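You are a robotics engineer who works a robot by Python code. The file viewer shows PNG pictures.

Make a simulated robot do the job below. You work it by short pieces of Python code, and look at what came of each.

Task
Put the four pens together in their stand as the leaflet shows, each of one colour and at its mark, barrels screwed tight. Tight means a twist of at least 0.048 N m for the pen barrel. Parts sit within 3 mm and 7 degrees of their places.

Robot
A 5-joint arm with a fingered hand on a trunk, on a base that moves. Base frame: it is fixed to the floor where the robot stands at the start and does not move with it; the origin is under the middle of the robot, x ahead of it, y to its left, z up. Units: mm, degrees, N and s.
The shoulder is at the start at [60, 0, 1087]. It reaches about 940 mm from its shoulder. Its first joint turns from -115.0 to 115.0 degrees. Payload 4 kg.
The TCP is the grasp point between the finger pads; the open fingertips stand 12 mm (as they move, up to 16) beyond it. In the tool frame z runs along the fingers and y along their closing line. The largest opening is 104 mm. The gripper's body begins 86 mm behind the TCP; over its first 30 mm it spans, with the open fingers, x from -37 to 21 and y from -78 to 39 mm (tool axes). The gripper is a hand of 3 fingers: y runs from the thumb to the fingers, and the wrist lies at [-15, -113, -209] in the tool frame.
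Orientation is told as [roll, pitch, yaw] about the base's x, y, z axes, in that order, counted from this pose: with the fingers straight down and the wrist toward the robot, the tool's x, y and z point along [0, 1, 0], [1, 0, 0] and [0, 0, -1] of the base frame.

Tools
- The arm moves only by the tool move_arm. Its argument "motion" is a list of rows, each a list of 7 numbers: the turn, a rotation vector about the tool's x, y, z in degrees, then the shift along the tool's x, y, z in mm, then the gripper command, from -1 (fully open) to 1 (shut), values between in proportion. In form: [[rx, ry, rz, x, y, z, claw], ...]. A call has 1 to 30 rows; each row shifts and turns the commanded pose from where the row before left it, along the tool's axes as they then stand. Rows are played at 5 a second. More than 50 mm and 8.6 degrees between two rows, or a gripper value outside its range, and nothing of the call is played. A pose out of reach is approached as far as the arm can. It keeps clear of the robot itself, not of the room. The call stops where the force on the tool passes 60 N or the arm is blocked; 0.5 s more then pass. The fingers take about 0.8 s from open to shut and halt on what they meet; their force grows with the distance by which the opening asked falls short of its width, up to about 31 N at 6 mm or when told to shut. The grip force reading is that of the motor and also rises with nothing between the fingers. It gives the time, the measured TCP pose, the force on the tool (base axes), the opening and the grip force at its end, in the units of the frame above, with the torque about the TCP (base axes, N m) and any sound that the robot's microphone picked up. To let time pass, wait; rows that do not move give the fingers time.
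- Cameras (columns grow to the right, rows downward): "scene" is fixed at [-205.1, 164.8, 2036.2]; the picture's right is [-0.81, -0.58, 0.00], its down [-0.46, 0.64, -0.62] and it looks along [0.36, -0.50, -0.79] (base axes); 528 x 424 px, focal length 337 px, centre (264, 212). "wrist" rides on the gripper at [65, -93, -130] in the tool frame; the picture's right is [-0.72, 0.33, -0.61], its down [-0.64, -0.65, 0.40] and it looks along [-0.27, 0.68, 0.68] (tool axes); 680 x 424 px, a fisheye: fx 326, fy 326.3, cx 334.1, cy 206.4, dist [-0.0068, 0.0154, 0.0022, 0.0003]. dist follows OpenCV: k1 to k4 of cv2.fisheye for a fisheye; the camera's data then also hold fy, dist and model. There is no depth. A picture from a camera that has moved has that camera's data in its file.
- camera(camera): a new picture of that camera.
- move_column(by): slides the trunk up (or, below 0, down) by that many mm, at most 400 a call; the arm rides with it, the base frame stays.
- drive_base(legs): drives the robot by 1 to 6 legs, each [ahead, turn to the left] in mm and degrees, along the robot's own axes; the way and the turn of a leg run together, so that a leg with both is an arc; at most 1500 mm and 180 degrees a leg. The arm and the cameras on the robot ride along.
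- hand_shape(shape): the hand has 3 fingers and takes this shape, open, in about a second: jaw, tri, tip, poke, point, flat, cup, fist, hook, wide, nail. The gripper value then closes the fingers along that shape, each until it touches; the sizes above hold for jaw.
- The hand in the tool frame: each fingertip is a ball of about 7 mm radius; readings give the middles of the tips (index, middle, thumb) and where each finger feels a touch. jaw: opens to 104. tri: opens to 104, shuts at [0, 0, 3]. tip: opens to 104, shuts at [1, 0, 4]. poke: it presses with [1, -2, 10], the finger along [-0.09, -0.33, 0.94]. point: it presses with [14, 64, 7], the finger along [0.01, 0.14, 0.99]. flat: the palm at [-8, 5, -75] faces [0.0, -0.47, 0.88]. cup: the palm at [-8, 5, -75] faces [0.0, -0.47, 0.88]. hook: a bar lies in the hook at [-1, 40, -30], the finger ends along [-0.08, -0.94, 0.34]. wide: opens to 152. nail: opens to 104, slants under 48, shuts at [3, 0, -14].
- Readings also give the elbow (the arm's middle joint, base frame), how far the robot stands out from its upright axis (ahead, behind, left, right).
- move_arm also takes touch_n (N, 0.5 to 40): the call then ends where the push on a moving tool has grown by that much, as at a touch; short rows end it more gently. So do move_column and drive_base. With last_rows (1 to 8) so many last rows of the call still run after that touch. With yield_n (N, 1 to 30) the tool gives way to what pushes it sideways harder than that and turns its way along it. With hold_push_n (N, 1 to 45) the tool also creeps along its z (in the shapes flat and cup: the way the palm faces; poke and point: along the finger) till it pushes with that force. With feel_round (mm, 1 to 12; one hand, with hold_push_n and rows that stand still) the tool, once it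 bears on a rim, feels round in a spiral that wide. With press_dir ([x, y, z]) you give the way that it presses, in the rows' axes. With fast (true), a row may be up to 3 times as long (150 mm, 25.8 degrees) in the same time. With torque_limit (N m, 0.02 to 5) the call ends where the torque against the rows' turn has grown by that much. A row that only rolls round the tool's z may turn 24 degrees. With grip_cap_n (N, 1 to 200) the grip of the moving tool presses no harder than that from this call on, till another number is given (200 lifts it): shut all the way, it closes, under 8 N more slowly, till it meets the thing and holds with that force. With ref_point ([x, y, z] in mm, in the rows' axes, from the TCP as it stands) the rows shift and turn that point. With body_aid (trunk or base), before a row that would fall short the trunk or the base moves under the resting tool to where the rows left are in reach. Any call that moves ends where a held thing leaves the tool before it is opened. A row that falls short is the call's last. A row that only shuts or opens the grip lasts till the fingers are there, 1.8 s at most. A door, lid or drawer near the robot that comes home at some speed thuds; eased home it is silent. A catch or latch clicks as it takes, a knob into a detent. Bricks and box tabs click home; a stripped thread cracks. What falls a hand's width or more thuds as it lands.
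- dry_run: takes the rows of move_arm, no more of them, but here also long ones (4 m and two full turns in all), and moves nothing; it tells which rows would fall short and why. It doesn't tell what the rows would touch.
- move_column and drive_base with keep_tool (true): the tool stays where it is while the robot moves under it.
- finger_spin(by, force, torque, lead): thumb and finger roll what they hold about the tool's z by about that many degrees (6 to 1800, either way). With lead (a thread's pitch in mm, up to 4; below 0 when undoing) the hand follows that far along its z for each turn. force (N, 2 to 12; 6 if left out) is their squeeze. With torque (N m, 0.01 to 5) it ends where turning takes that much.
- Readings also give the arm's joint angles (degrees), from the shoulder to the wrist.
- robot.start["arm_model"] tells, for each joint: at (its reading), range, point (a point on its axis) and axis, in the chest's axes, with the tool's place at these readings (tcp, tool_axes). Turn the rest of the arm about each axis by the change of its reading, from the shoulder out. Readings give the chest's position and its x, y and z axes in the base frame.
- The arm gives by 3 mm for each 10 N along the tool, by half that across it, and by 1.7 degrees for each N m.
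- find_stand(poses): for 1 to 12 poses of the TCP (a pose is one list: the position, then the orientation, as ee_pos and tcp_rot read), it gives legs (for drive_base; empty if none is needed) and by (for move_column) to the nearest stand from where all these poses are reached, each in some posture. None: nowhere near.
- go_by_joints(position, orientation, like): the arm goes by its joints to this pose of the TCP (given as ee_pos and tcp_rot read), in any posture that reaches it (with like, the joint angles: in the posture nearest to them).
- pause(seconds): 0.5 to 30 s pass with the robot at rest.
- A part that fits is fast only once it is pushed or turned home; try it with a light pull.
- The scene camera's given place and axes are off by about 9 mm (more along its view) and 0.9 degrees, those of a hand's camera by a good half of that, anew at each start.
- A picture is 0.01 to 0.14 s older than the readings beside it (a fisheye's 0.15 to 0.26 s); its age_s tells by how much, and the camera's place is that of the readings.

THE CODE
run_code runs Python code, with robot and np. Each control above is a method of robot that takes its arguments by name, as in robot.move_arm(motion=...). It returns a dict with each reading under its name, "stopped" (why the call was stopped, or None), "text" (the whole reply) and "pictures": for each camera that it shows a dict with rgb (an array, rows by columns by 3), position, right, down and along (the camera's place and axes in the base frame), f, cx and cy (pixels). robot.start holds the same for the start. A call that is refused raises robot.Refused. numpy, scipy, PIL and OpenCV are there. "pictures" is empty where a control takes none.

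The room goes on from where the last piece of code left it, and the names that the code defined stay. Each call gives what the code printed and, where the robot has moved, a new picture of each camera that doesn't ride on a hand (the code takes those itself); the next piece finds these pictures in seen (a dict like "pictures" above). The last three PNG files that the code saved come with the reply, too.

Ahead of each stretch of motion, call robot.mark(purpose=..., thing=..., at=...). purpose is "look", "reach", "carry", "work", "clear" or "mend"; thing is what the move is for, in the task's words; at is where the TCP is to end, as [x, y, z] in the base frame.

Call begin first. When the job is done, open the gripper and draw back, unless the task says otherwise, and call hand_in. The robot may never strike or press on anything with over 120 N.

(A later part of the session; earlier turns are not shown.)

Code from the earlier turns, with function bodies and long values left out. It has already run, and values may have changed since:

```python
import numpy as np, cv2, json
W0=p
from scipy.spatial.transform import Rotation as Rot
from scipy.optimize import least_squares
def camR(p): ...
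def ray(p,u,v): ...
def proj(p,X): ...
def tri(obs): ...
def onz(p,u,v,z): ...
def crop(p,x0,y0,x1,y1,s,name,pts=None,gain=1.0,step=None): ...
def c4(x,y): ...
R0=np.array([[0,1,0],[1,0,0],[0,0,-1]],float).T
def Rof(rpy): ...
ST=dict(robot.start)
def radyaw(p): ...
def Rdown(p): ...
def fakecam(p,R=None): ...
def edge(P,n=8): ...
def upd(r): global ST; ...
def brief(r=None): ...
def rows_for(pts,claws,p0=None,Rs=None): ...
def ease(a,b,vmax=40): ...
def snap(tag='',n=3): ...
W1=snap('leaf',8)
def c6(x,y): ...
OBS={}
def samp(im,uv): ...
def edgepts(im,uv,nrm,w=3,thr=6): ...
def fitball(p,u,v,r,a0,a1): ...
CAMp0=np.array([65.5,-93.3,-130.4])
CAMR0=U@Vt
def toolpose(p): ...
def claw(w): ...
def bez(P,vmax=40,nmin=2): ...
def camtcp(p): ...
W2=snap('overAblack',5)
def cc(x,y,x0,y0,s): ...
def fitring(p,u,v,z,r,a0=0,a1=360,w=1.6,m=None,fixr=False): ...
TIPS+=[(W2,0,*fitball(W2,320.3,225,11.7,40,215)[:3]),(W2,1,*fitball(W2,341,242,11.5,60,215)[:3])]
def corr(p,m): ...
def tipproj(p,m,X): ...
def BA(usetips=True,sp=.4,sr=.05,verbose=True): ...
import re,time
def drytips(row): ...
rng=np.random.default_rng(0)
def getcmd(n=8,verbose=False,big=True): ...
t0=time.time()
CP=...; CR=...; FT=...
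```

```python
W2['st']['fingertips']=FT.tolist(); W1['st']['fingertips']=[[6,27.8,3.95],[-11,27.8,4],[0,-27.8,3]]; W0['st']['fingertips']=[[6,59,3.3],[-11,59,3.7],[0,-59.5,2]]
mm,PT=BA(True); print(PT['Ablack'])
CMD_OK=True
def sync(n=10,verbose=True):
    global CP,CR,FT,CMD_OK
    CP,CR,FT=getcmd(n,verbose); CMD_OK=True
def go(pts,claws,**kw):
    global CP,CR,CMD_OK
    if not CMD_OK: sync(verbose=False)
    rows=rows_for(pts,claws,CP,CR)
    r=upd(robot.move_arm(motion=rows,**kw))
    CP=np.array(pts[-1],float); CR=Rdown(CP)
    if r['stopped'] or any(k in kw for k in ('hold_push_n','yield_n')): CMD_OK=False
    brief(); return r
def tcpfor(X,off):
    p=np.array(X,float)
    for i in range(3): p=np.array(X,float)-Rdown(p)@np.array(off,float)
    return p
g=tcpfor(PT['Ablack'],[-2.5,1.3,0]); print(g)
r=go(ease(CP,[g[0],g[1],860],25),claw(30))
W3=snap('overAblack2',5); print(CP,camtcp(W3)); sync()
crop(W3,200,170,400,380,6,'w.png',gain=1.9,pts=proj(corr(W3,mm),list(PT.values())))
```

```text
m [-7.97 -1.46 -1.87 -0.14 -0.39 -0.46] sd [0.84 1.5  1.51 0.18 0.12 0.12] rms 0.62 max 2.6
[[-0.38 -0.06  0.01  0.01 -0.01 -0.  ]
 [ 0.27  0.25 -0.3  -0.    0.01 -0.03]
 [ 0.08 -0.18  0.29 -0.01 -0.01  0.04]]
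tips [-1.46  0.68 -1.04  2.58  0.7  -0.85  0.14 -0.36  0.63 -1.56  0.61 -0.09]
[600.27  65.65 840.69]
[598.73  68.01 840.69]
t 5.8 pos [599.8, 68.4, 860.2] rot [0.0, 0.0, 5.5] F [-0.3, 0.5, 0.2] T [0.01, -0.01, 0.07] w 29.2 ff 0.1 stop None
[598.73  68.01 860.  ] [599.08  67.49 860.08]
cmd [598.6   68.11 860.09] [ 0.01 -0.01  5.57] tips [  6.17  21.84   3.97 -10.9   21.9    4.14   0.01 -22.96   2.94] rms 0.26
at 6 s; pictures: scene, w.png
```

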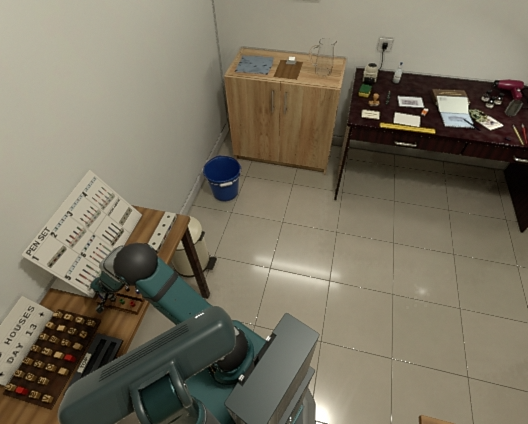

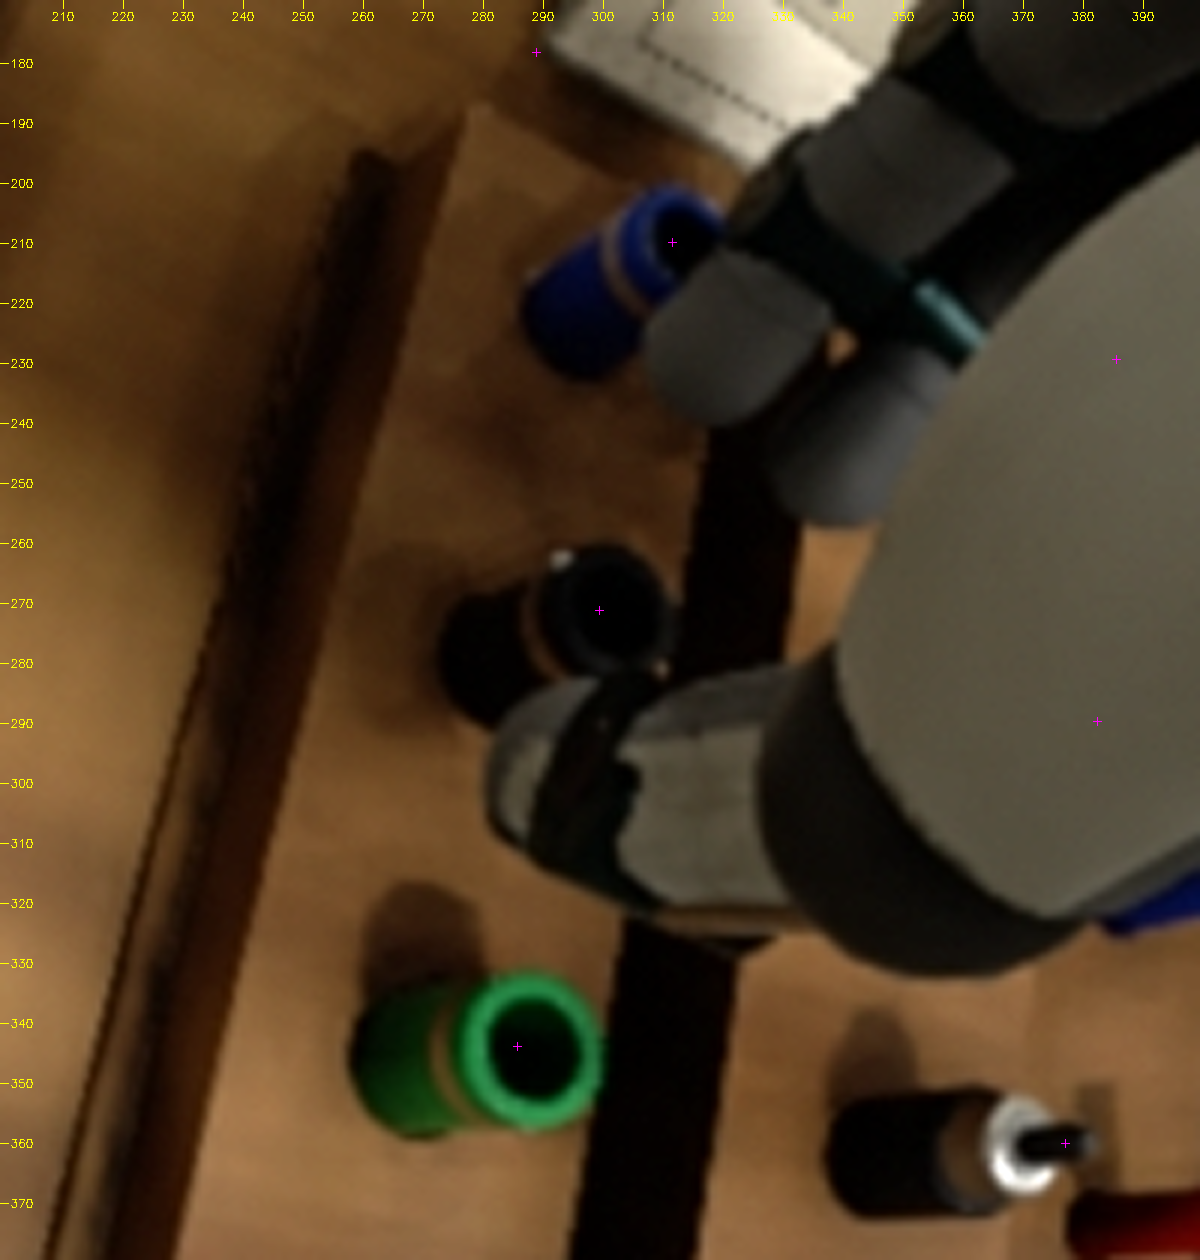

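```python
W3['st']['fingertips']=FT.tolist(); W3['cmd']=CP.copy()
f3=lambda x,y:cc(x,y,200,170,6)
a=fitring(W3,*f3(532,1051),840.7,4.7);print(a); OBS['Agreen'].append((W3,*a[0]))
print(fitring(W3,*f3(532,1051),840.7,7.1,-120,130))
a=fitring(W3,*f3(612,610),840.7,4.7,w=1.3);print(a); 
b=fitring(W3,*f3(612,610),840.7,7.1,-30,60,w=1.3,fixr=True);print(b); OBS['Ablack'].append((W3,*a[0]))
OBS['Bblack'].append((W3,*f3(1081,1142)))
OBS['leafbl'].append((W3,*f3(547,45)))
TIPS+=[(W3,0,*fitball(W3,318.5,228,11.9,40,215)[:3]),(W3,1,*fitball(W3,339,245.5,11.5,60,215)[:3])]
print(TIPS[-1][1:],TIPS[-2][1:])
m_,P_=BA(False,sp=.8); print(P_['Ablack'],P_['h0'])
mm,PT=BA(True,sp=.8); print(PT['Ablack'],PT['h0'])
crop(W3,240,280,520,424,5,'w.png',gain=1.9,pts=proj(corr(W3,mm),list(PT.values())))
def intool(p,X):
    t,R=toolpose(p)
    if 'dp' in p: t=t+p['dp'][:3]; R=Rot.from_rotvec(p['dp'][3:],degrees=True).as_matrix()@R
    return R.T@(np.array(X)-t)
print(intool(W3,PT['Ablack']))
```

```text
(array([288.64, 344.46]), array([560.75,  48.31, 840.7 ]), np.float64(4.808398597873093), np.float64(0.08458557029224187), 48)
(array([288.58, 344.99]), array([560.48,  48.19, 840.7 ]), np.float64(7.069361538239216), np.float64(0.19114930090646967), 45)
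(array([302.02, 271.3 ]), array([601.41,  64.33, 840.7 ]), np.float64(4.820271598064696), np.float64(0.270169702729725), 35)
(array([301.83, 271.81]), array([601.05,  64.26, 840.7 ]), 7.1, np.float64(0.11590104440886373), 48)
(1, np.float64(339.20779661749117), np.float64(246.93370561465284), np.float64(11.088555027493486)) (0, np.float64(318.1791329094489), np.float64(228.7019294403924), np.float64(11.882502774205577))
m [-7.93 -1.39  0.05  0.05 -0.26 -0.35] sd [2.75 2.64 4.   0.18 0.15 0.34] rms 0.55 max 2.6
[[-0.43  0.15  0.06  0.01 -0.01 -0.  ]
 [ 0.23  0.04 -0.53 -0.01  0.01 -0.02]
 [ 0.32 -0.55  1.15  0.   -0.01  0.04]
 [-0.13  0.34 -0.52 -0.01  0.01 -0.01]]
tips [ 1.48 -1.34  2.03  0.67  3.48 -3.01  3.02 -2.43  3.59 -3.56  3.7  -1.98  2.67 -2.86  2.76 -2.68]
[599.02  65.76 840.44] [ 659.88 -200.74  823.03]
m [-7.54 -1.58 -3.18  0.03 -0.27 -0.37] sd [0.92 1.58 1.67 0.18 0.14 0.16] rms 0.6 max 2.8
[[-0.5   0.16  0.05  0.01 -0.01 -0.  ]
 [ 0.18  0.07 -0.53 -0.01  0.01 -0.02]
 [ 0.38 -0.58  1.16 -0.   -0.01  0.05]
 [-0.06  0.32 -0.5  -0.01  0.01 -0.01]]
tips [-1.29  1.04 -0.94  2.77  0.79 -0.46  0.19 -0.12  0.81 -1.2   0.72  0.1  -0.11 -0.53 -0.22 -0.64]
[598.93  66.11 843.73] [ 659.86 -200.3   826.43]
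[-1.7  -0.27 15.84]
at 6 s; pictures: w.png
```

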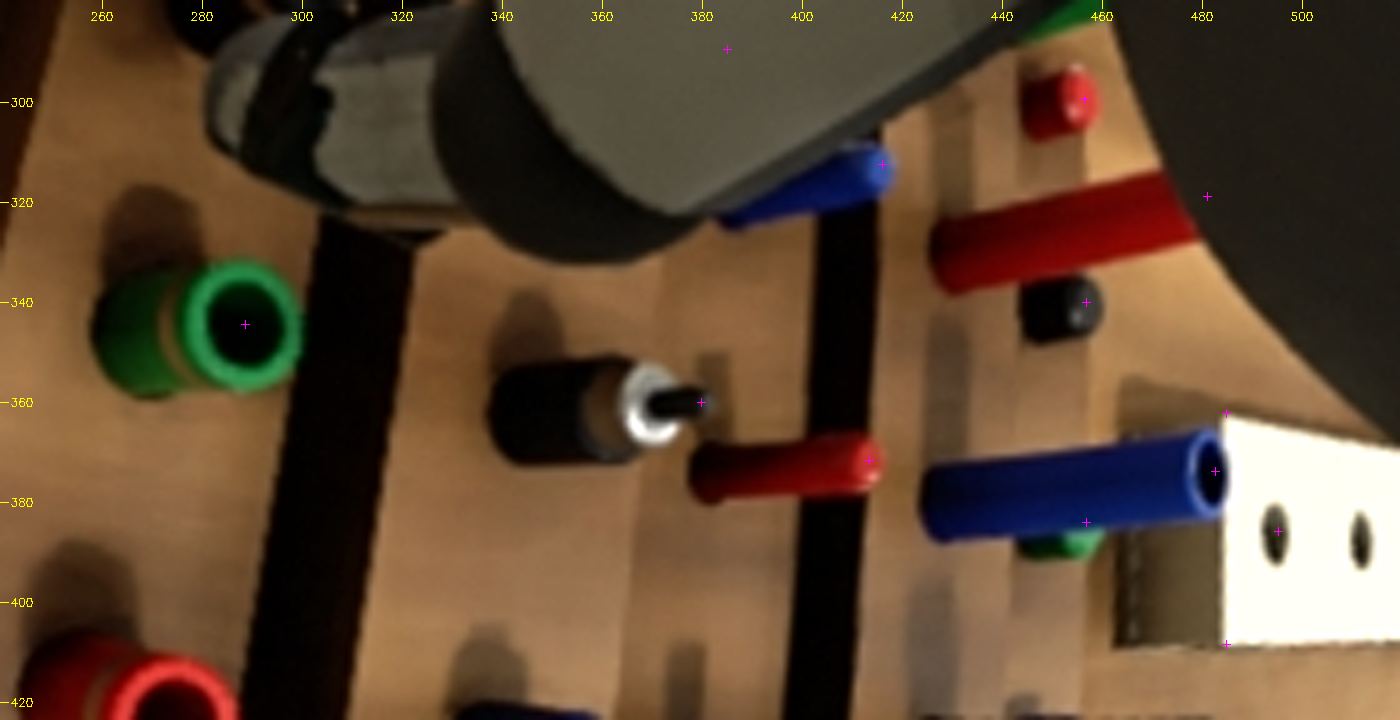

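```python
def T4(p,R): T=np.eye(4);T[:3,:3]=R;T[:3,3]=p;return T
Tc2=T4([595.87,69.2,919.17],Rof([-0.23,0.055,5.91]))
rel2=np.linalg.inv(T4(W1['st']['ee_pos'],Rof(W1['st']['tcp_rot'])))@T4([597,70,920],Rdown([597,70,920]))
Tc1=Tc2@np.linalg.inv(rel2)
rel1=np.linalg.inv(T4(W0['st']['ee_pos'],Rof(W0['st']['tcp_rot'])))@T4([600,-120,1045],Rdown([600,-120,1045]))
Tc0=Tc1@np.linalg.inv(rel1)
for T,p in((Tc0,W0),(Tc1,W1),(Tc2,W2)): print(T[:3,3],Rot.from_matrix(T[:3,:3]@R0.T).as_euler('xyz',degrees=True),camtcp(p),p['st']['ee_pos'],p['st']['tcp_rot'])
for nm,pt in {'Cblue':(877,168),'Ered':(1078,95),'Eblack':(1084,308),'Cred':(867,462),'Dblue':(1209,473),'stand_bl':(1224,416),'stand_fl':(1222,645),'h0':(1275,534)}.items():
    OBS[nm].append((W3,*cc(*pt,240,280,5)))
OBS['h1']=[(W0,248.04,108.78),(W3,*cc(1361,540,240,280,5))]
OBS['h2']=[(W0,274.98,109.0)]; OBS['h3']=[(W0,299.1,109.73)]
PT['h1']=np.array([678,-247,826.]);PT['h2']=np.array([697,-294,826.]);PT['h3']=np.array([715,-340,826.])
crop(W3,470,340,600,424,9,'w.png',gain=1.0)
```

```text
[ 389.7  -198.92 1019.51] [  0.47  -0.   -34.04] [ 390.41 -198.79 1020.07] [389.5, -199.7, 1019.3] [0.4, 0.0, -34.0]
[ 600.23 -119.38 1045.44] [  0.07  -0.03 -14.18] [ 599.87 -118.5  1045.44] [600.9, -119.1, 1045.5] [0.3, 0.0, -14.3]
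[595.87  69.2  919.17] [-0.23  0.06  5.91] [595.16  69.45 917.19] [596.2, 68.5, 917.0] [-0.2, 0.0, 6.0]
at 6 s; pictures: w.png
```

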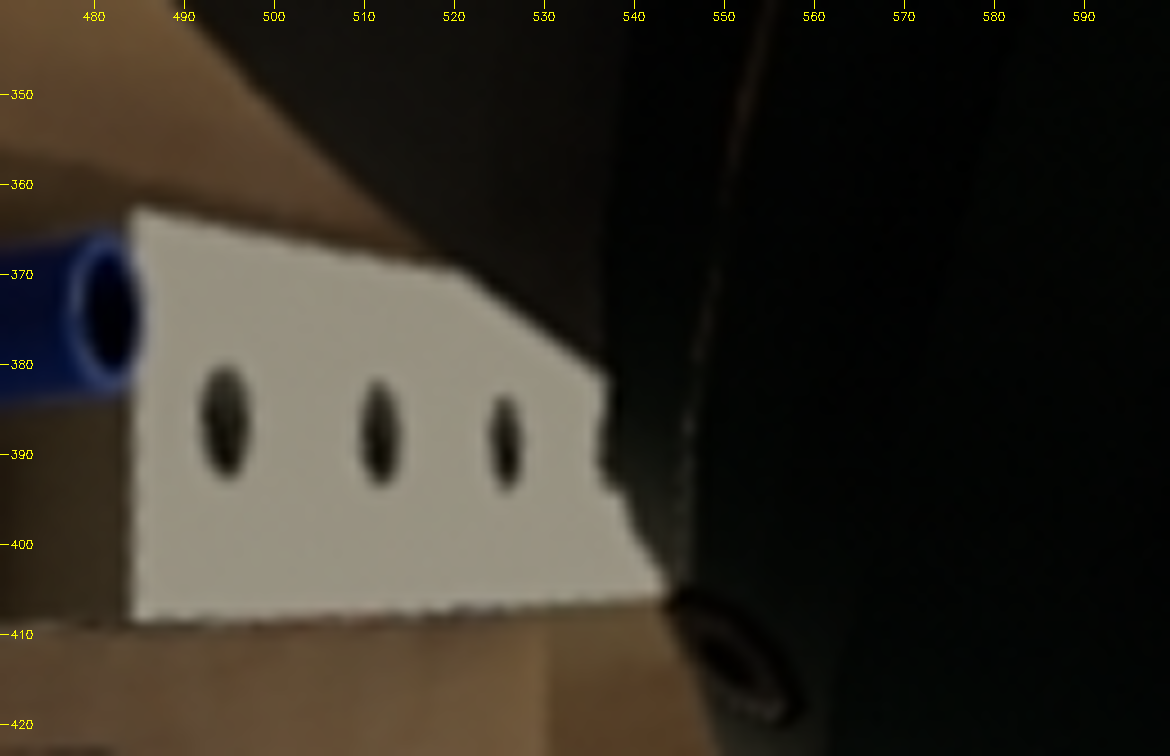

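```python
W0['cmd']=Tc0[:3,3];W1['cmd']=Tc1[:3,3];W2['cmd']=Tc2[:3,3]
def toolpose(p):
    if 'tp' in p: return p['tp']
    M=camR(p);U,_,Vt=np.linalg.svd(M);M=U@Vt
    R=M.T@CAMR0; t=p['position']-R@CAMp0
    R=Rot.from_matrix([R,Rof(p['st']['tcp_rot'])]).mean().as_matrix()
    t=(t+np.array(p['st']['ee_pos']))/2
    if 'cmd' in p: t=(t+p['cmd'])/2
    return t,R
OBS['h2'].append((W3,*cc(506,443,470,340,9)))
OBS['h1'][1]=(W3,*cc(380,434,470,340,9)); OBS['h0'][-1]=(W3,*cc(226,423,470,340,9))
mm,PT=BA(True,sp=.45,sr=.07)
for k in PT: print(k,PT[k])
print(intool(W3,PT['Ablack']))
```

```text
m [-7.92 -1.15 -2.91  0.06 -0.19 -0.37] sd [0.77 1.35 1.43 0.16 0.11 0.12] rms 0.66 max 2.9
[[-0.16  0.    0.17  0.06 -0.02 -0.03]
 [ 0.01  0.05 -0.32 -0.01  0.03 -0.06]
 [ 0.08 -0.2   0.26  0.03 -0.02  0.05]
 [ 0.06  0.14 -0.11 -0.07 -0.01  0.06]]
tips [-1.35  1.05 -0.91  2.81  0.79 -0.56  0.27 -0.18  0.75 -1.19  0.75  0.15 -0.18 -0.5  -0.2  -0.57]
Ablue [640.37  81.86 842.85]
Ablack [599.9   65.97 842.84]
Agreen [559.68  50.24 842.9 ]
Ared [519.49  34.55 842.9 ]
Bred [657.33  37.85 862.71]
Bgreen [616.82  22.03 862.72]
Bblack [576.69   6.32 862.65]
Bblue [536.28  -9.43 862.73]
Cblack [674.67  -5.55 848.53]
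Cblue [634.27 -21.6  848.51]
Cred [593.9  -37.33 848.6 ]
Cgreen [553.69 -52.96 848.61]
Dgreen [691.71 -49.69 876.26]
Dred [651.4  -65.75 876.28]
Dblue [611.05 -81.21 876.2 ]
Dblack [571.08 -96.72 876.29]
Ered [708.76 -93.95 824.77]
Eblack [ 668.23 -109.07  824.8 ]
Egreen [ 628.32 -124.86  824.77]
Eblue [ 588.04 -140.57  824.76]
h0 [ 660.22 -201.08  825.52]
leafbl [686.74 104.22 800.52]
stand_bl [ 674.7  -168.82  825.12]
stand_fl [ 627.86 -187.37  824.63]
h1 [ 678.64 -248.19  825.51]
h2 [ 697.02 -294.85  825.55]
h3 [ 715.61 -341.6   825.52]
[-2.25  0.58 17.17]
at 6 s; pictures: none, as the robot has not moved
```

```python
g=tcpfor(PT['Ablack'],[-2.5,1.2,0]); g[2]=838; print(g)
pts=ease(CP,g,12); 
r=go(pts+[g],[claw(26)]*len(pts)+[1],grip_cap_n=15); print(r['text'])
sync()
W4=snap('gripAblack',4); W4['cmd']=CP.copy()
crop(W4,240,190,400,340,7,'w.png',gain=1.9,pts=proj(corr(W4,mm),list(PT.values())))
```

```text
[598.46  68.35 838.  ]
t 8.4 pos [598.6, 68.8, 838.5] rot [0.0, 0.1, 5.5] F [0.7, 0.9, 0.4] T [0.02, -0.01, -0.02] w 6.6 ff 12.6 stop None
time: 8.4
ee_pos: [598.6, 68.8, 838.5]
tcp_rot: [0.0, 0.1, 5.5]
contact_force: [0.7, 0.9, 0.4]
torque: [0.02, -0.01, -0.02]
gripper_width: 6.6
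finger_force: 12.6
shape: jaw
fingertips: [[4.7, 7.0, 4.3], [-11.2, 7.8, 3.2], [0.4, -10.9, 2.3]]
touch: [[2.4, 3.8, 4.7], [-8.6, 5.3, 4.3], [-0.2, -6.2, 2.0]]
joint angles: [-5.6, 35.5, 0.0, 116.0, 0.0, -8.5, 0.0]
elbow: [287.2, 22.8, 1342.1]
joints allow a turn about the tool's z of: [0.0, 0.0]
trunk travel left (down, up): [-600.0, 390.0]
robot x, y, heading: [-1.5, -1.8, 0.2]
stands out: [649.0, 286.0, 326.0, 326.0]
chest position: [0.6, 0.6, 1087.6]
chest axes: [[1.0, 0.0, 0.0], [0.0, 1.0, -0.0002], [0.0, 0.0002, 1.0]]
cmd [598.43  68.37 838.07] [ 0.01 -0.01  5.6 ] tips [  5.16   6.98   4.14 -11.12   7.94   4.14   0.12 -10.94   1.98] rms 0.27
at 8 s; pictures: scene, w.png
```

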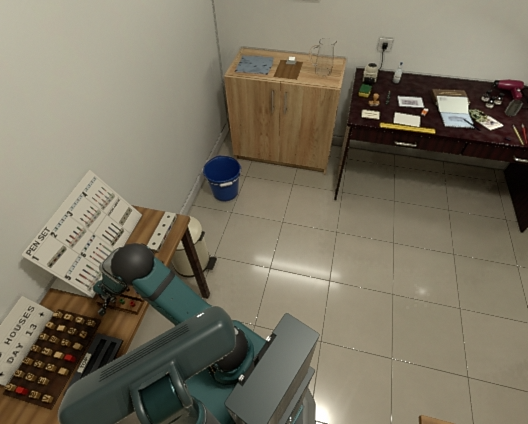

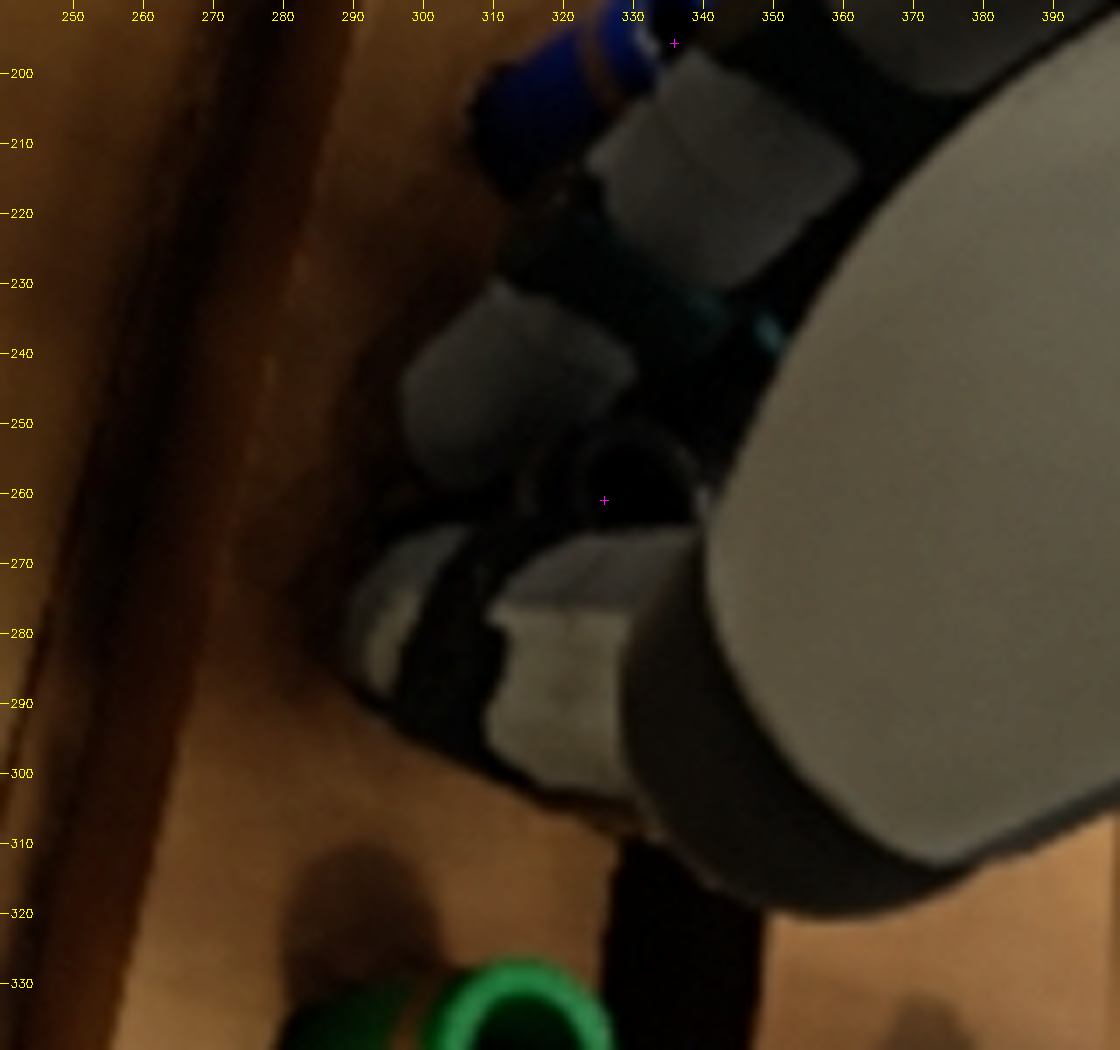

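```python
q=corr(W4,mm)
a=fitring(W4,*proj(q,PT['Agreen']),842.9,4.8,w=2.5);print(a,PT['Agreen'],proj(q,PT['Agreen']))
a=fitring(W4,330.5,260.5,842.9,4.8,-60,100,w=1.5,fixr=True);print(a)
def circ(F):
    F=np.array(F)[:,:2]; f=least_squares(lambda k:np.hypot(*(F-k[:2]).T)-k[2],[-2,0,10]); return f.x
print(circ(FT),circ(ST['touch']))
def ringpts(q,c,r,n=24):
    a=np.linspace(0,2*np.pi,n,endpoint=False); return proj(q,np.array(c)+r*np.c_[np.cos(a),np.sin(a),0*a])
tq=tipproj(W4,mm,None)
im=(255*(W4['rgb']/255.)**.5).astype(np.uint8)
crop(im,280,220,360,310,12,'w.png',pts=np.vstack([ringpts(tq,[-3.4,-.3,-4.9],4.8,12),proj(tq,FT)]))
crop(W4,240,290,520,424,5,'v.png',gain=1.9,pts=proj(q,list(PT.values())))
```

```text
(array([315.22, 341.22]), array([560.38,  49.44, 842.9 ]), np.float64(4.791223647589331), np.float64(0.10959150176158705), 48) [559.68  50.24 842.9 ] [313.38 341.43]
(array([330.53, 261.48]), array([601.83,  63.57, 842.9 ]), 4.8, np.float64(0.25798031558189394), 28)
[-3.44 -0.27 11.25] [-3.71  0.05  7.17]
at 8 s; pictures: w.png, v.png
```

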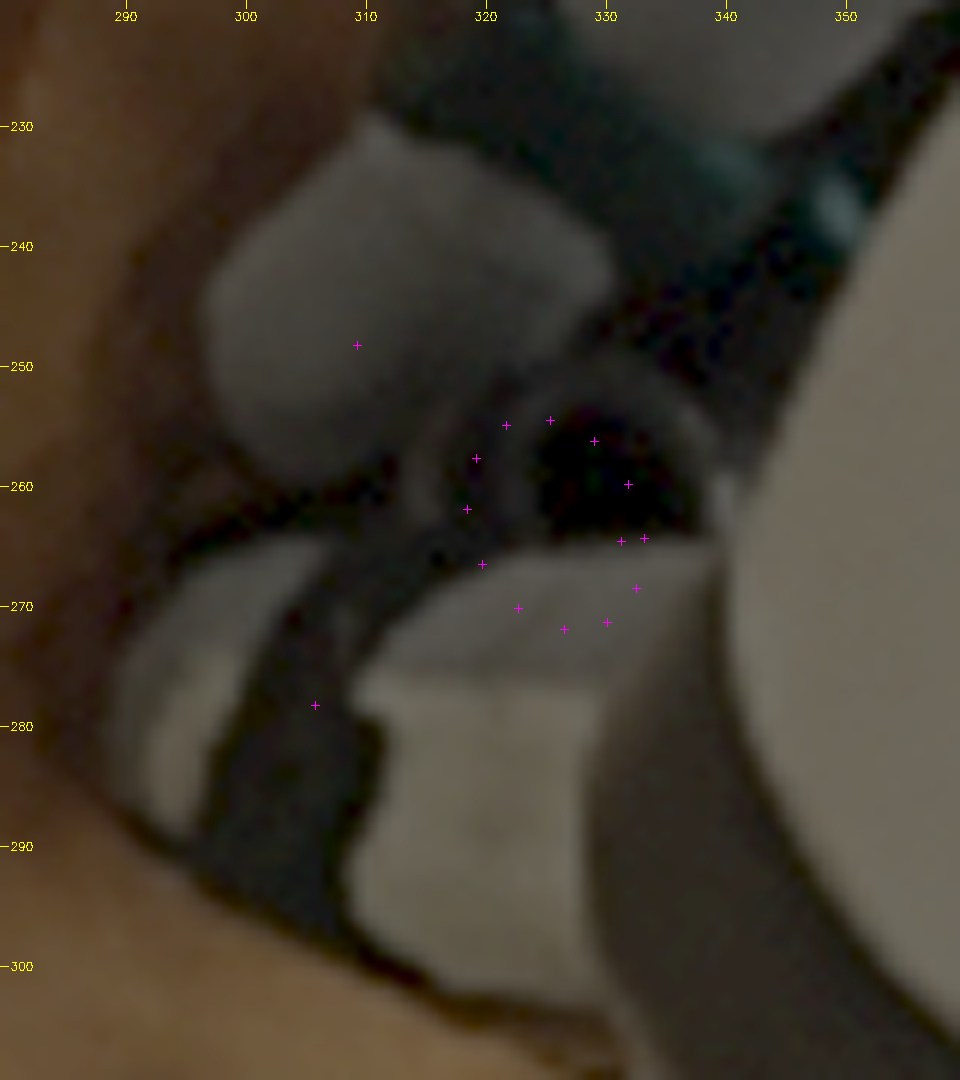

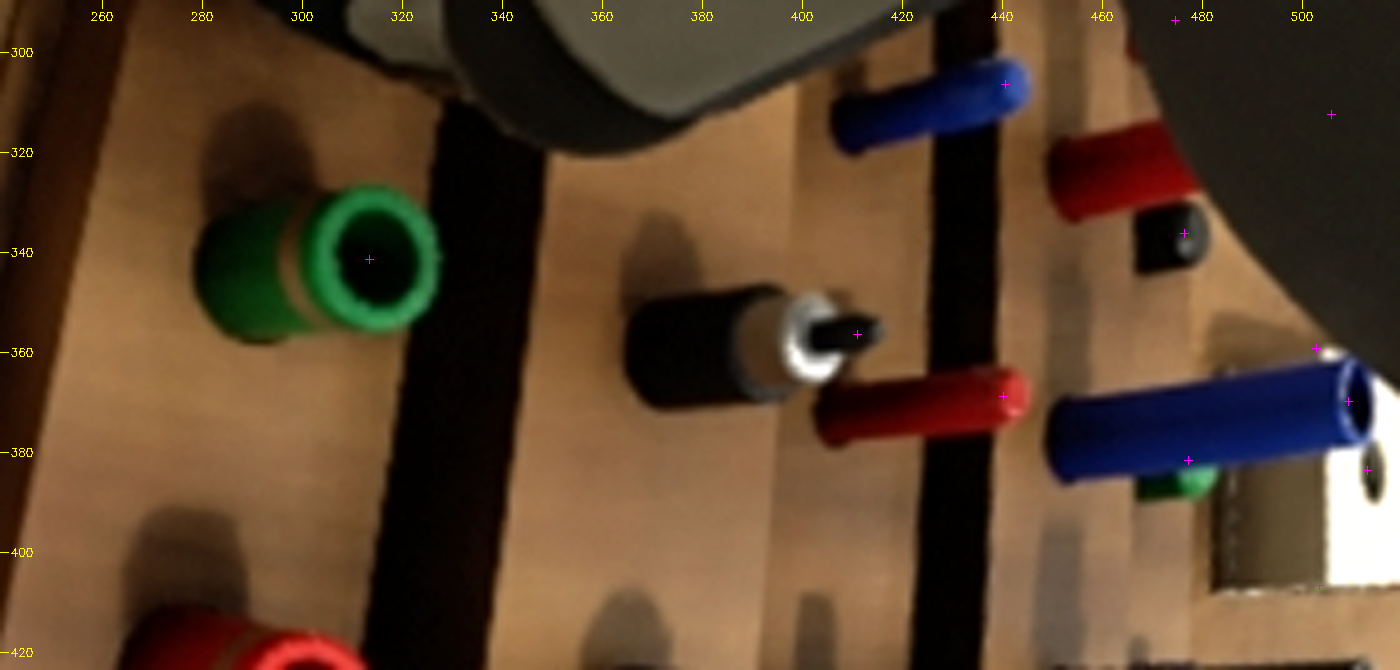

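```python
def arcpath(a,b,zc,up=30,down=12,vmax=45,v0=9,v1=7,acc=11):
    # straight up by 'up', over at height zc with rounded corners, straight down for the last 'down'
    a=np.array(a,float);b=np.array(b,float); d=b[:2]-a[:2]; L=np.linalg.norm(d); e=np.r_[d/L,0]
    zc=max(zc,a[2]+up+1,b[2]+down+1)
    r1=min(L/2,max(12,min(45,1.0*(zc-a[2]-up)))); r2=min(L/2,max(12,min(45,1.0*(zc-b[2]-down))))
    A1=a+[0,0,up];A2=np.r_[a[:2],zc];A3=A2+e*r1;B2=np.r_[b[:2],zc];B3=B2-e*r2;B1=b+[0,0,down]
    s=np.linspace(0,1,40)[:,None]; q=lambda P,Q,R:(1-s)**2*P+2*s*(1-s)*Q+s**2*R
    C=np.vstack([a,q(A1,A2,A3),q(B3,B2,B1),b])
    S=np.r_[0,np.cumsum(np.linalg.norm(np.diff(C,axis=0),axis=1))]
    ss=np.linspace(0,S[-1],1500); v=np.minimum(vmax,np.minimum(np.sqrt(v0**2+2*acc*np.maximum(ss-up*.5,0)),np.sqrt(v1**2+2*acc*np.maximum(S[-1]-ss-down*.5,0))))
    T=np.r_[0,np.cumsum(np.diff(ss)/v[1:])]; N=int(np.ceil(T[-1])); u=np.interp(np.linspace(0,T[-1],N+1)[1:],T,ss)
    return [np.array([np.interp(x,S,C[:,j]) for j in range(3)]) for x in u]
off=np.array([-3.5,-.1,0])
h=tcpfor(PT['h0'],off); h[2]=885
pts=arcpath(CP,h,935,up=28,down=10); print(len(pts),np.array(pts))
robot.mark(purpose='carry',thing='black cap',at=[float(h[0]),float(h[1]),838.])
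r=go(pts,1); print(ST['fingertips'],ST.get('touch'))
sync(); print(circ(FT))
W5=snap('overh0',4); W5['cmd']=CP.copy()
q=corr(W5,mm)
crop(W5,200,200,380,350,7,'w.png',gain=1.5,pts=proj(q,list(PT.values())))
crop(W5,0,0,680,424,2,'v.png',gain=1.2,pts=proj(q,list(PT.values())))
```

```text
14 [[ 598.43   68.37  846.54]
 [ 598.43   68.37  855.64]
 [ 598.46   68.27  872.49]
 [ 599.22   65.04  898.82]
 [ 603.55   46.77  928.88]
 [ 613.03    6.76  935.  ]
 [ 622.78  -34.43  935.  ]
 [ 632.54  -75.62  935.  ]
 [ 642.3  -116.81  935.  ]
 [ 651.83 -157.04  935.  ]
 [ 658.97 -187.17  925.89]
 [ 661.31 -197.06  905.39]
 [ 661.49 -197.82  891.82]
 [ 661.49 -197.82  885.  ]]
t 11.7 pos [660.5, -197.9, 885.7] rot [0.0, -0.1, -19.5] F [-0.6, -1.4, -0.6] T [0.01, 0.0, -0.01] w 6.2 ff 14.8 stop None
[[7.0, 2.4, 1.7], [-11.6, 9.1, 3.6], [-1.7, -9.8, 2.4]] [[2.2, 2.0, 1.9], [-7.9, 6.2, 3.8], [-1.6, -5.4, 1.7]]
cmd [ 661.27 -197.88  885.1 ] [ -0.02   0.02 -19.63] tips [  6.92   2.92   1.95 -11.93   8.97   4.01  -1.03 -10.06   2.13] rms 0.28
[-4.16  0.78 11.29]
at 12 s; pictures: scene, w.png, v.png
```

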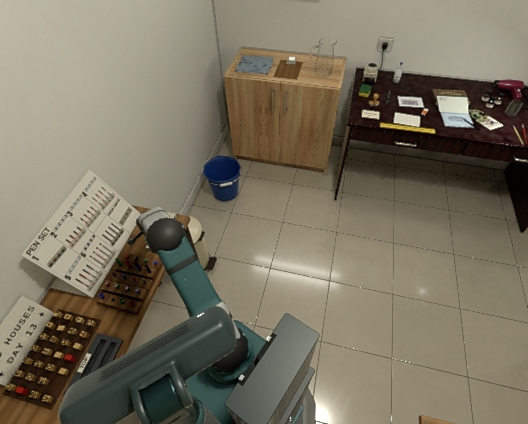

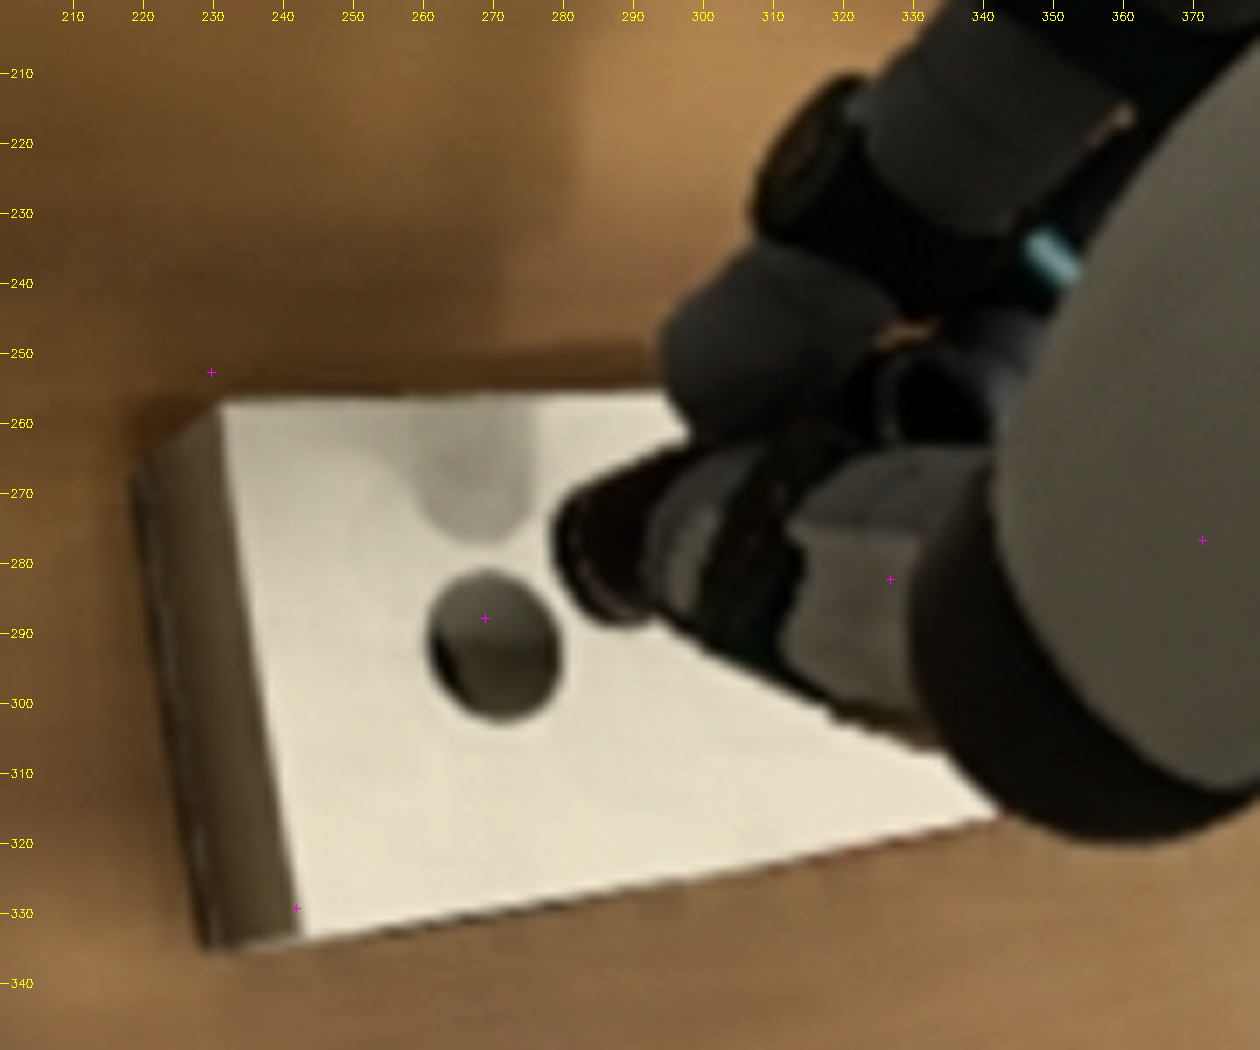

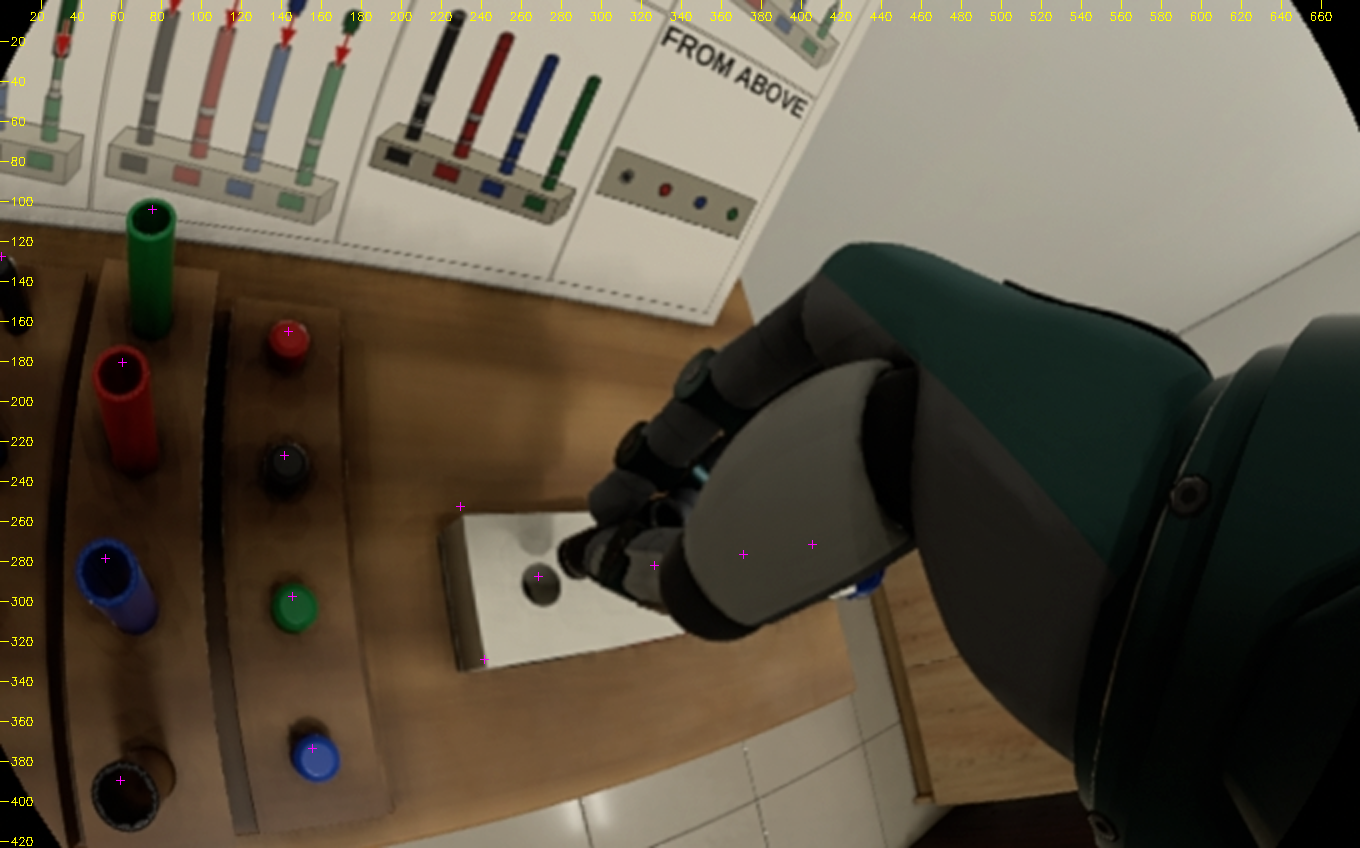

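```python
f5=lambda x,y:cc(x,y,200,200,7)
a=fitring(W5,*f5(495,647),825.5,7.1);print(a); OBS['h0'].append((W5,*a[0]))
OBS['stand_bl'].append((W5,*f5(219,403))); OBS['stand_fl'].append((W5,*f5(303,939)))
for k,pt,r in [('Dgreen',(152,215),5.1),('Dred',(121,373),5.1),('Dblue',(106,568),5.1)]:
    a=fitring(W5,*cc(*pt,0,0,2),876.2,r,w=2);print(k,a); OBS[k].append((W5,*a[0]))
q=corr(W4,mm); OBS['Agreen'].append((W4,315.22,341.22))
for nm,pt in {'Cred':(1010,394),'Dblue':(1354,404),'Eblack':(1192,234),'Bblack':(873,331),'h0':(1374,472),'stand_fl':(1328,594)}.items():
    OBS[nm].append((W4,*cc(*pt,240,290,5)))
crop(W5,100,140,200,410,5,'w.png',gain=2)
crop((255*(W5['rgb']/255.)**.5).astype(np.uint8),255,235,355,310,12,'v.png')
m_,P_=BA(False,sp=.6,sr=.07)
mm,PT=BA(True,sp=.6,sr=.07); print(PT['h0'],intool(W5,PT['h0']))
print(camtcp(W5),W5['position']-toolpose(W5)[1]@CAMp0,W5['st']['ee_pos'],CP)
```

```text
(array([270.31, 291.85]), array([ 657.78, -202.58,  825.5 ]), np.float64(7.444253003180913), np.float64(0.12814111557315438), 48)
Dgreen (array([ 75.48, 107.35]), array([690.11, -50.6 , 876.2 ]), np.float64(5.914736801669913), np.float64(0.2888979733836391), 44)
Dred (array([ 59.81, 186.08]), array([648.93, -66.74, 876.2 ]), np.float64(5.258476190472684), np.float64(0.06146543995520291), 48)
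Dblue (array([ 52.9 , 285.56]), array([608.57, -82.51, 876.2 ]), np.float64(5.302587936772163), np.float64(0.07434923560829876), 48)
m [-9.04 -3.9   0.01  0.19 -0.24  0.07] sd [1.91 1.82 4.   0.14 0.11 0.2 ] rms 0.7 max 3.4
[[-0.25  0.05  0.38  0.05 -0.04 -0.03]
 [-0.47 -0.24 -0.68 -0.02  0.06 -0.08]
 [ 0.25 -0.24  0.42  0.04 -0.02  0.01]
 [ 0.17 -0.05  0.33 -0.08 -0.01  0.01]
 [-0.2   0.1  -0.6   0.01 -0.01  0.09]
 [ 0.51  0.38  0.05 -0.01  0.   -0.  ]]
tips [ 1.21 -7.37  1.69 -5.46  2.94 -8.47  2.44 -8.01  3.34 -9.65  3.39 -8.16  2.46 -9.01  2.48 -8.92]
m [-6.62 -2.25 -4.96  0.2  -0.23 -0.17] sd [0.71 1.33 1.38 0.14 0.11 0.12] rms 0.73 max 3.5
[[-0.7   0.1   0.39  0.05 -0.03 -0.01]
 [-0.43 -0.18 -0.56 -0.01  0.06 -0.08]
 [ 0.36 -0.46  0.5   0.03 -0.02  0.01]
 [ 0.21 -0.19  0.3  -0.08 -0.01  0.01]
 [-0.2   0.02 -0.63  0.01 -0.01  0.09]
 [ 0.77  0.83 -0.06 -0.01  0.   -0.01]]
tips [-1.19  1.08 -1.    2.55  0.69 -0.3  -0.02 -0.17  0.93 -1.19  0.68 -0.15  0.04 -0.53 -0.24 -0.91]
[ 656.63 -199.61  828.78] [-4.01 -4.07 56.24]
[ 660.92 -197.98  885.09] [ 660.57 -198.31  884.46] [660.5, -197.9, 885.7] [ 661.27 -197.88  885.1 ]
at 12 s; pictures: w.png, v.png
```

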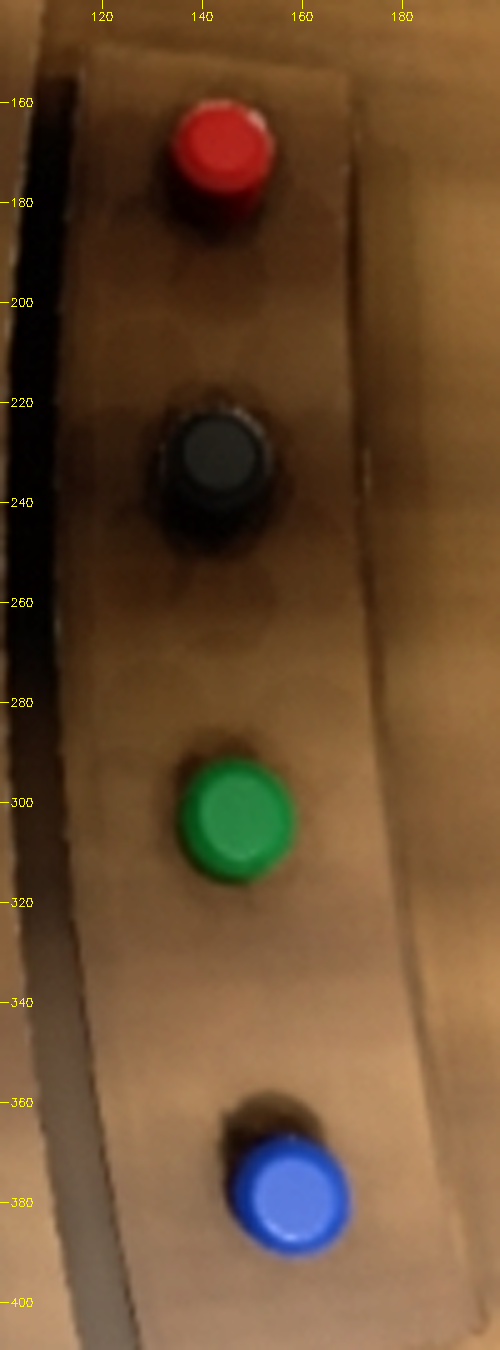

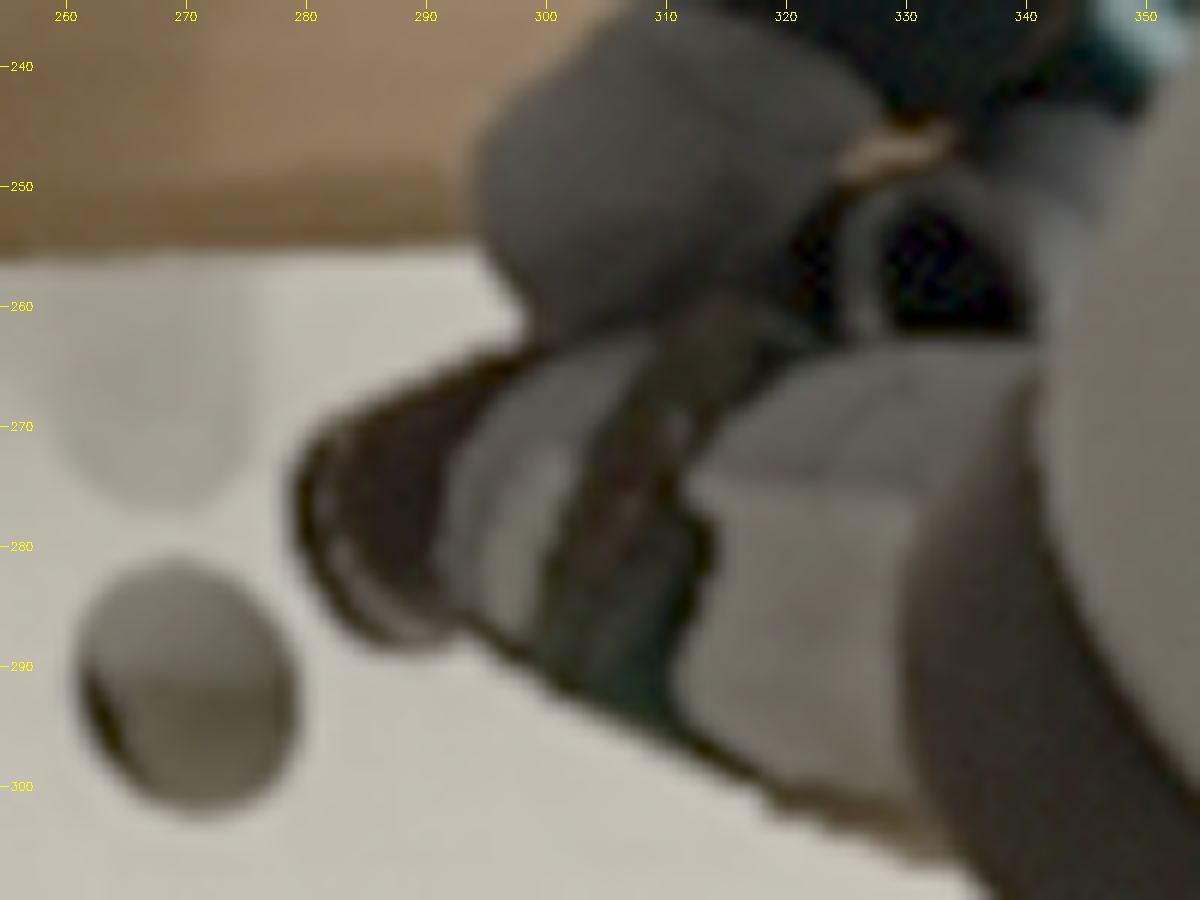

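```python
f5b=lambda x,y:cc(x,y,100,140,5)
for k,pt in {'Ered':(221,146),'Eblack':(218,452),'Egreen':(238,816),'Eblue':(294,1198)}.items():
    a=fitring(W5,*f5b(*pt),PT[k][2],4.3,w=1.3); print(k,f5b(*pt),a); OBS[k].append((W5,*f5b(*pt)))
OBS['Dgreen'][-1]=(W5,*fitring(W5,75.5,107.3,PT['Dgreen'][2],5.3,w=1.2,fixr=True)[0])
mm,PT=BA(True,sp=.6,sr=.07)
q=corr(W5,mm); tq=tipproj(W5,mm,None)
print('hole',PT['h0'],intool(W5,PT['h0']),'captop z',PT['Ablack'],intool(W4,PT['Ablack']))
zb=toolpose(W5)[0][2]-33
a=fitring(W5,288.8,277.8,zb,7,100,290);print('bottom',a)
for z in (-3,-5,-7,-9,-11): print('top',z,onz(tq,335,259.5,z))
for z in (28,30,32,34,36,38): print('bot',z,onz(tq,*a[0],z))
s=fitring(W5,267.3,267.5,PT['h0'][2],6.6,110,290,w=2.5);print('shadow',s)
crop(W2,280,330,430,424,8,'w.png',gain=1.7)
crop(W1,110,260,230,350,10,'v.png',gain=1.7)
```

```text
Ered (143.7, 168.7) (array([144.3 , 167.31]), array([706.33, -92.92, 827.83]), np.float64(4.620605123861811), np.float64(0.16311581314983553), 39)
Eblack (143.1, 229.9) (array([143.37, 230.32]), array([ 665.88, -108.65,  827.9 ]), np.float64(4.448940927699304), np.float64(0.08968730735498509), 38)
Egreen (147.1, 302.7) (array([147.6 , 302.88]), array([ 625.37, -124.32,  827.85]), np.float64(4.835313461553992), np.float64(0.1448349880085603), 42)
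Eblue (158.3, 379.1) (array([158.36, 379.49]), array([ 584.92, -139.89,  827.84]), np.float64(4.66885638082237), np.float64(0.0870467590254551), 48)
m [-6.45 -2.46 -5.    0.18 -0.27 -0.17] sd [0.71 1.33 1.37 0.13 0.11 0.12] rms 0.75 max 3.3
[[-0.67  0.09  0.49  0.05 -0.04 -0.  ]
 [-0.45 -0.14 -0.5  -0.01  0.06 -0.07]
 [ 0.36 -0.48  0.49  0.03 -0.03  0.01]
 [ 0.23 -0.23  0.31 -0.09 -0.01  0.01]
 [-0.19  0.02 -0.57  0.01 -0.01  0.1 ]
 [ 0.73  0.88 -0.22 -0.02  0.01 -0.03]]
tips [-1.17  1.07 -1.01  2.53  0.68 -0.26 -0.06 -0.14  0.96 -1.2   0.67 -0.17  0.07 -0.55 -0.25 -0.93]
hole [ 656.37 -199.35  829.26] [-3.89 -4.34 55.6 ] captop z [597.72  66.53 845.88] [-2.18 -1.06 -8.33]
bottom (array([287.93, 278.68]), array([ 660.16, -199.01,  852.09]), np.float64(6.819710587711403), np.float64(0.15663437781884104), 36)
top -3 [-8.43  6.6  -3.  ]
top -5 [-7.41  5.05 -5.  ]
top -7 [-6.39  3.5  -7.  ]
top -9 [-5.38  1.96 -9.  ]
top -11 [ -4.36   0.41 -11.  ]
bot 28 [-0.56 -3.53 28.  ]
bot 30 [-1.29 -2.4  30.  ]
bot 32 [-2.02 -1.27 32.  ]
bot 34 [-2.75 -0.15 34.  ]
bot 36 [-3.48  0.98 36.  ]
bot 38 [-4.2   2.11 38.  ]
shadow (array([266.89, 267.33]), array([ 672.42, -193.87,  829.26]), np.float64(7.121887715540042), np.float64(0.19784708252653505), 44)
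at 12 s; pictures: w.png, v.png
```

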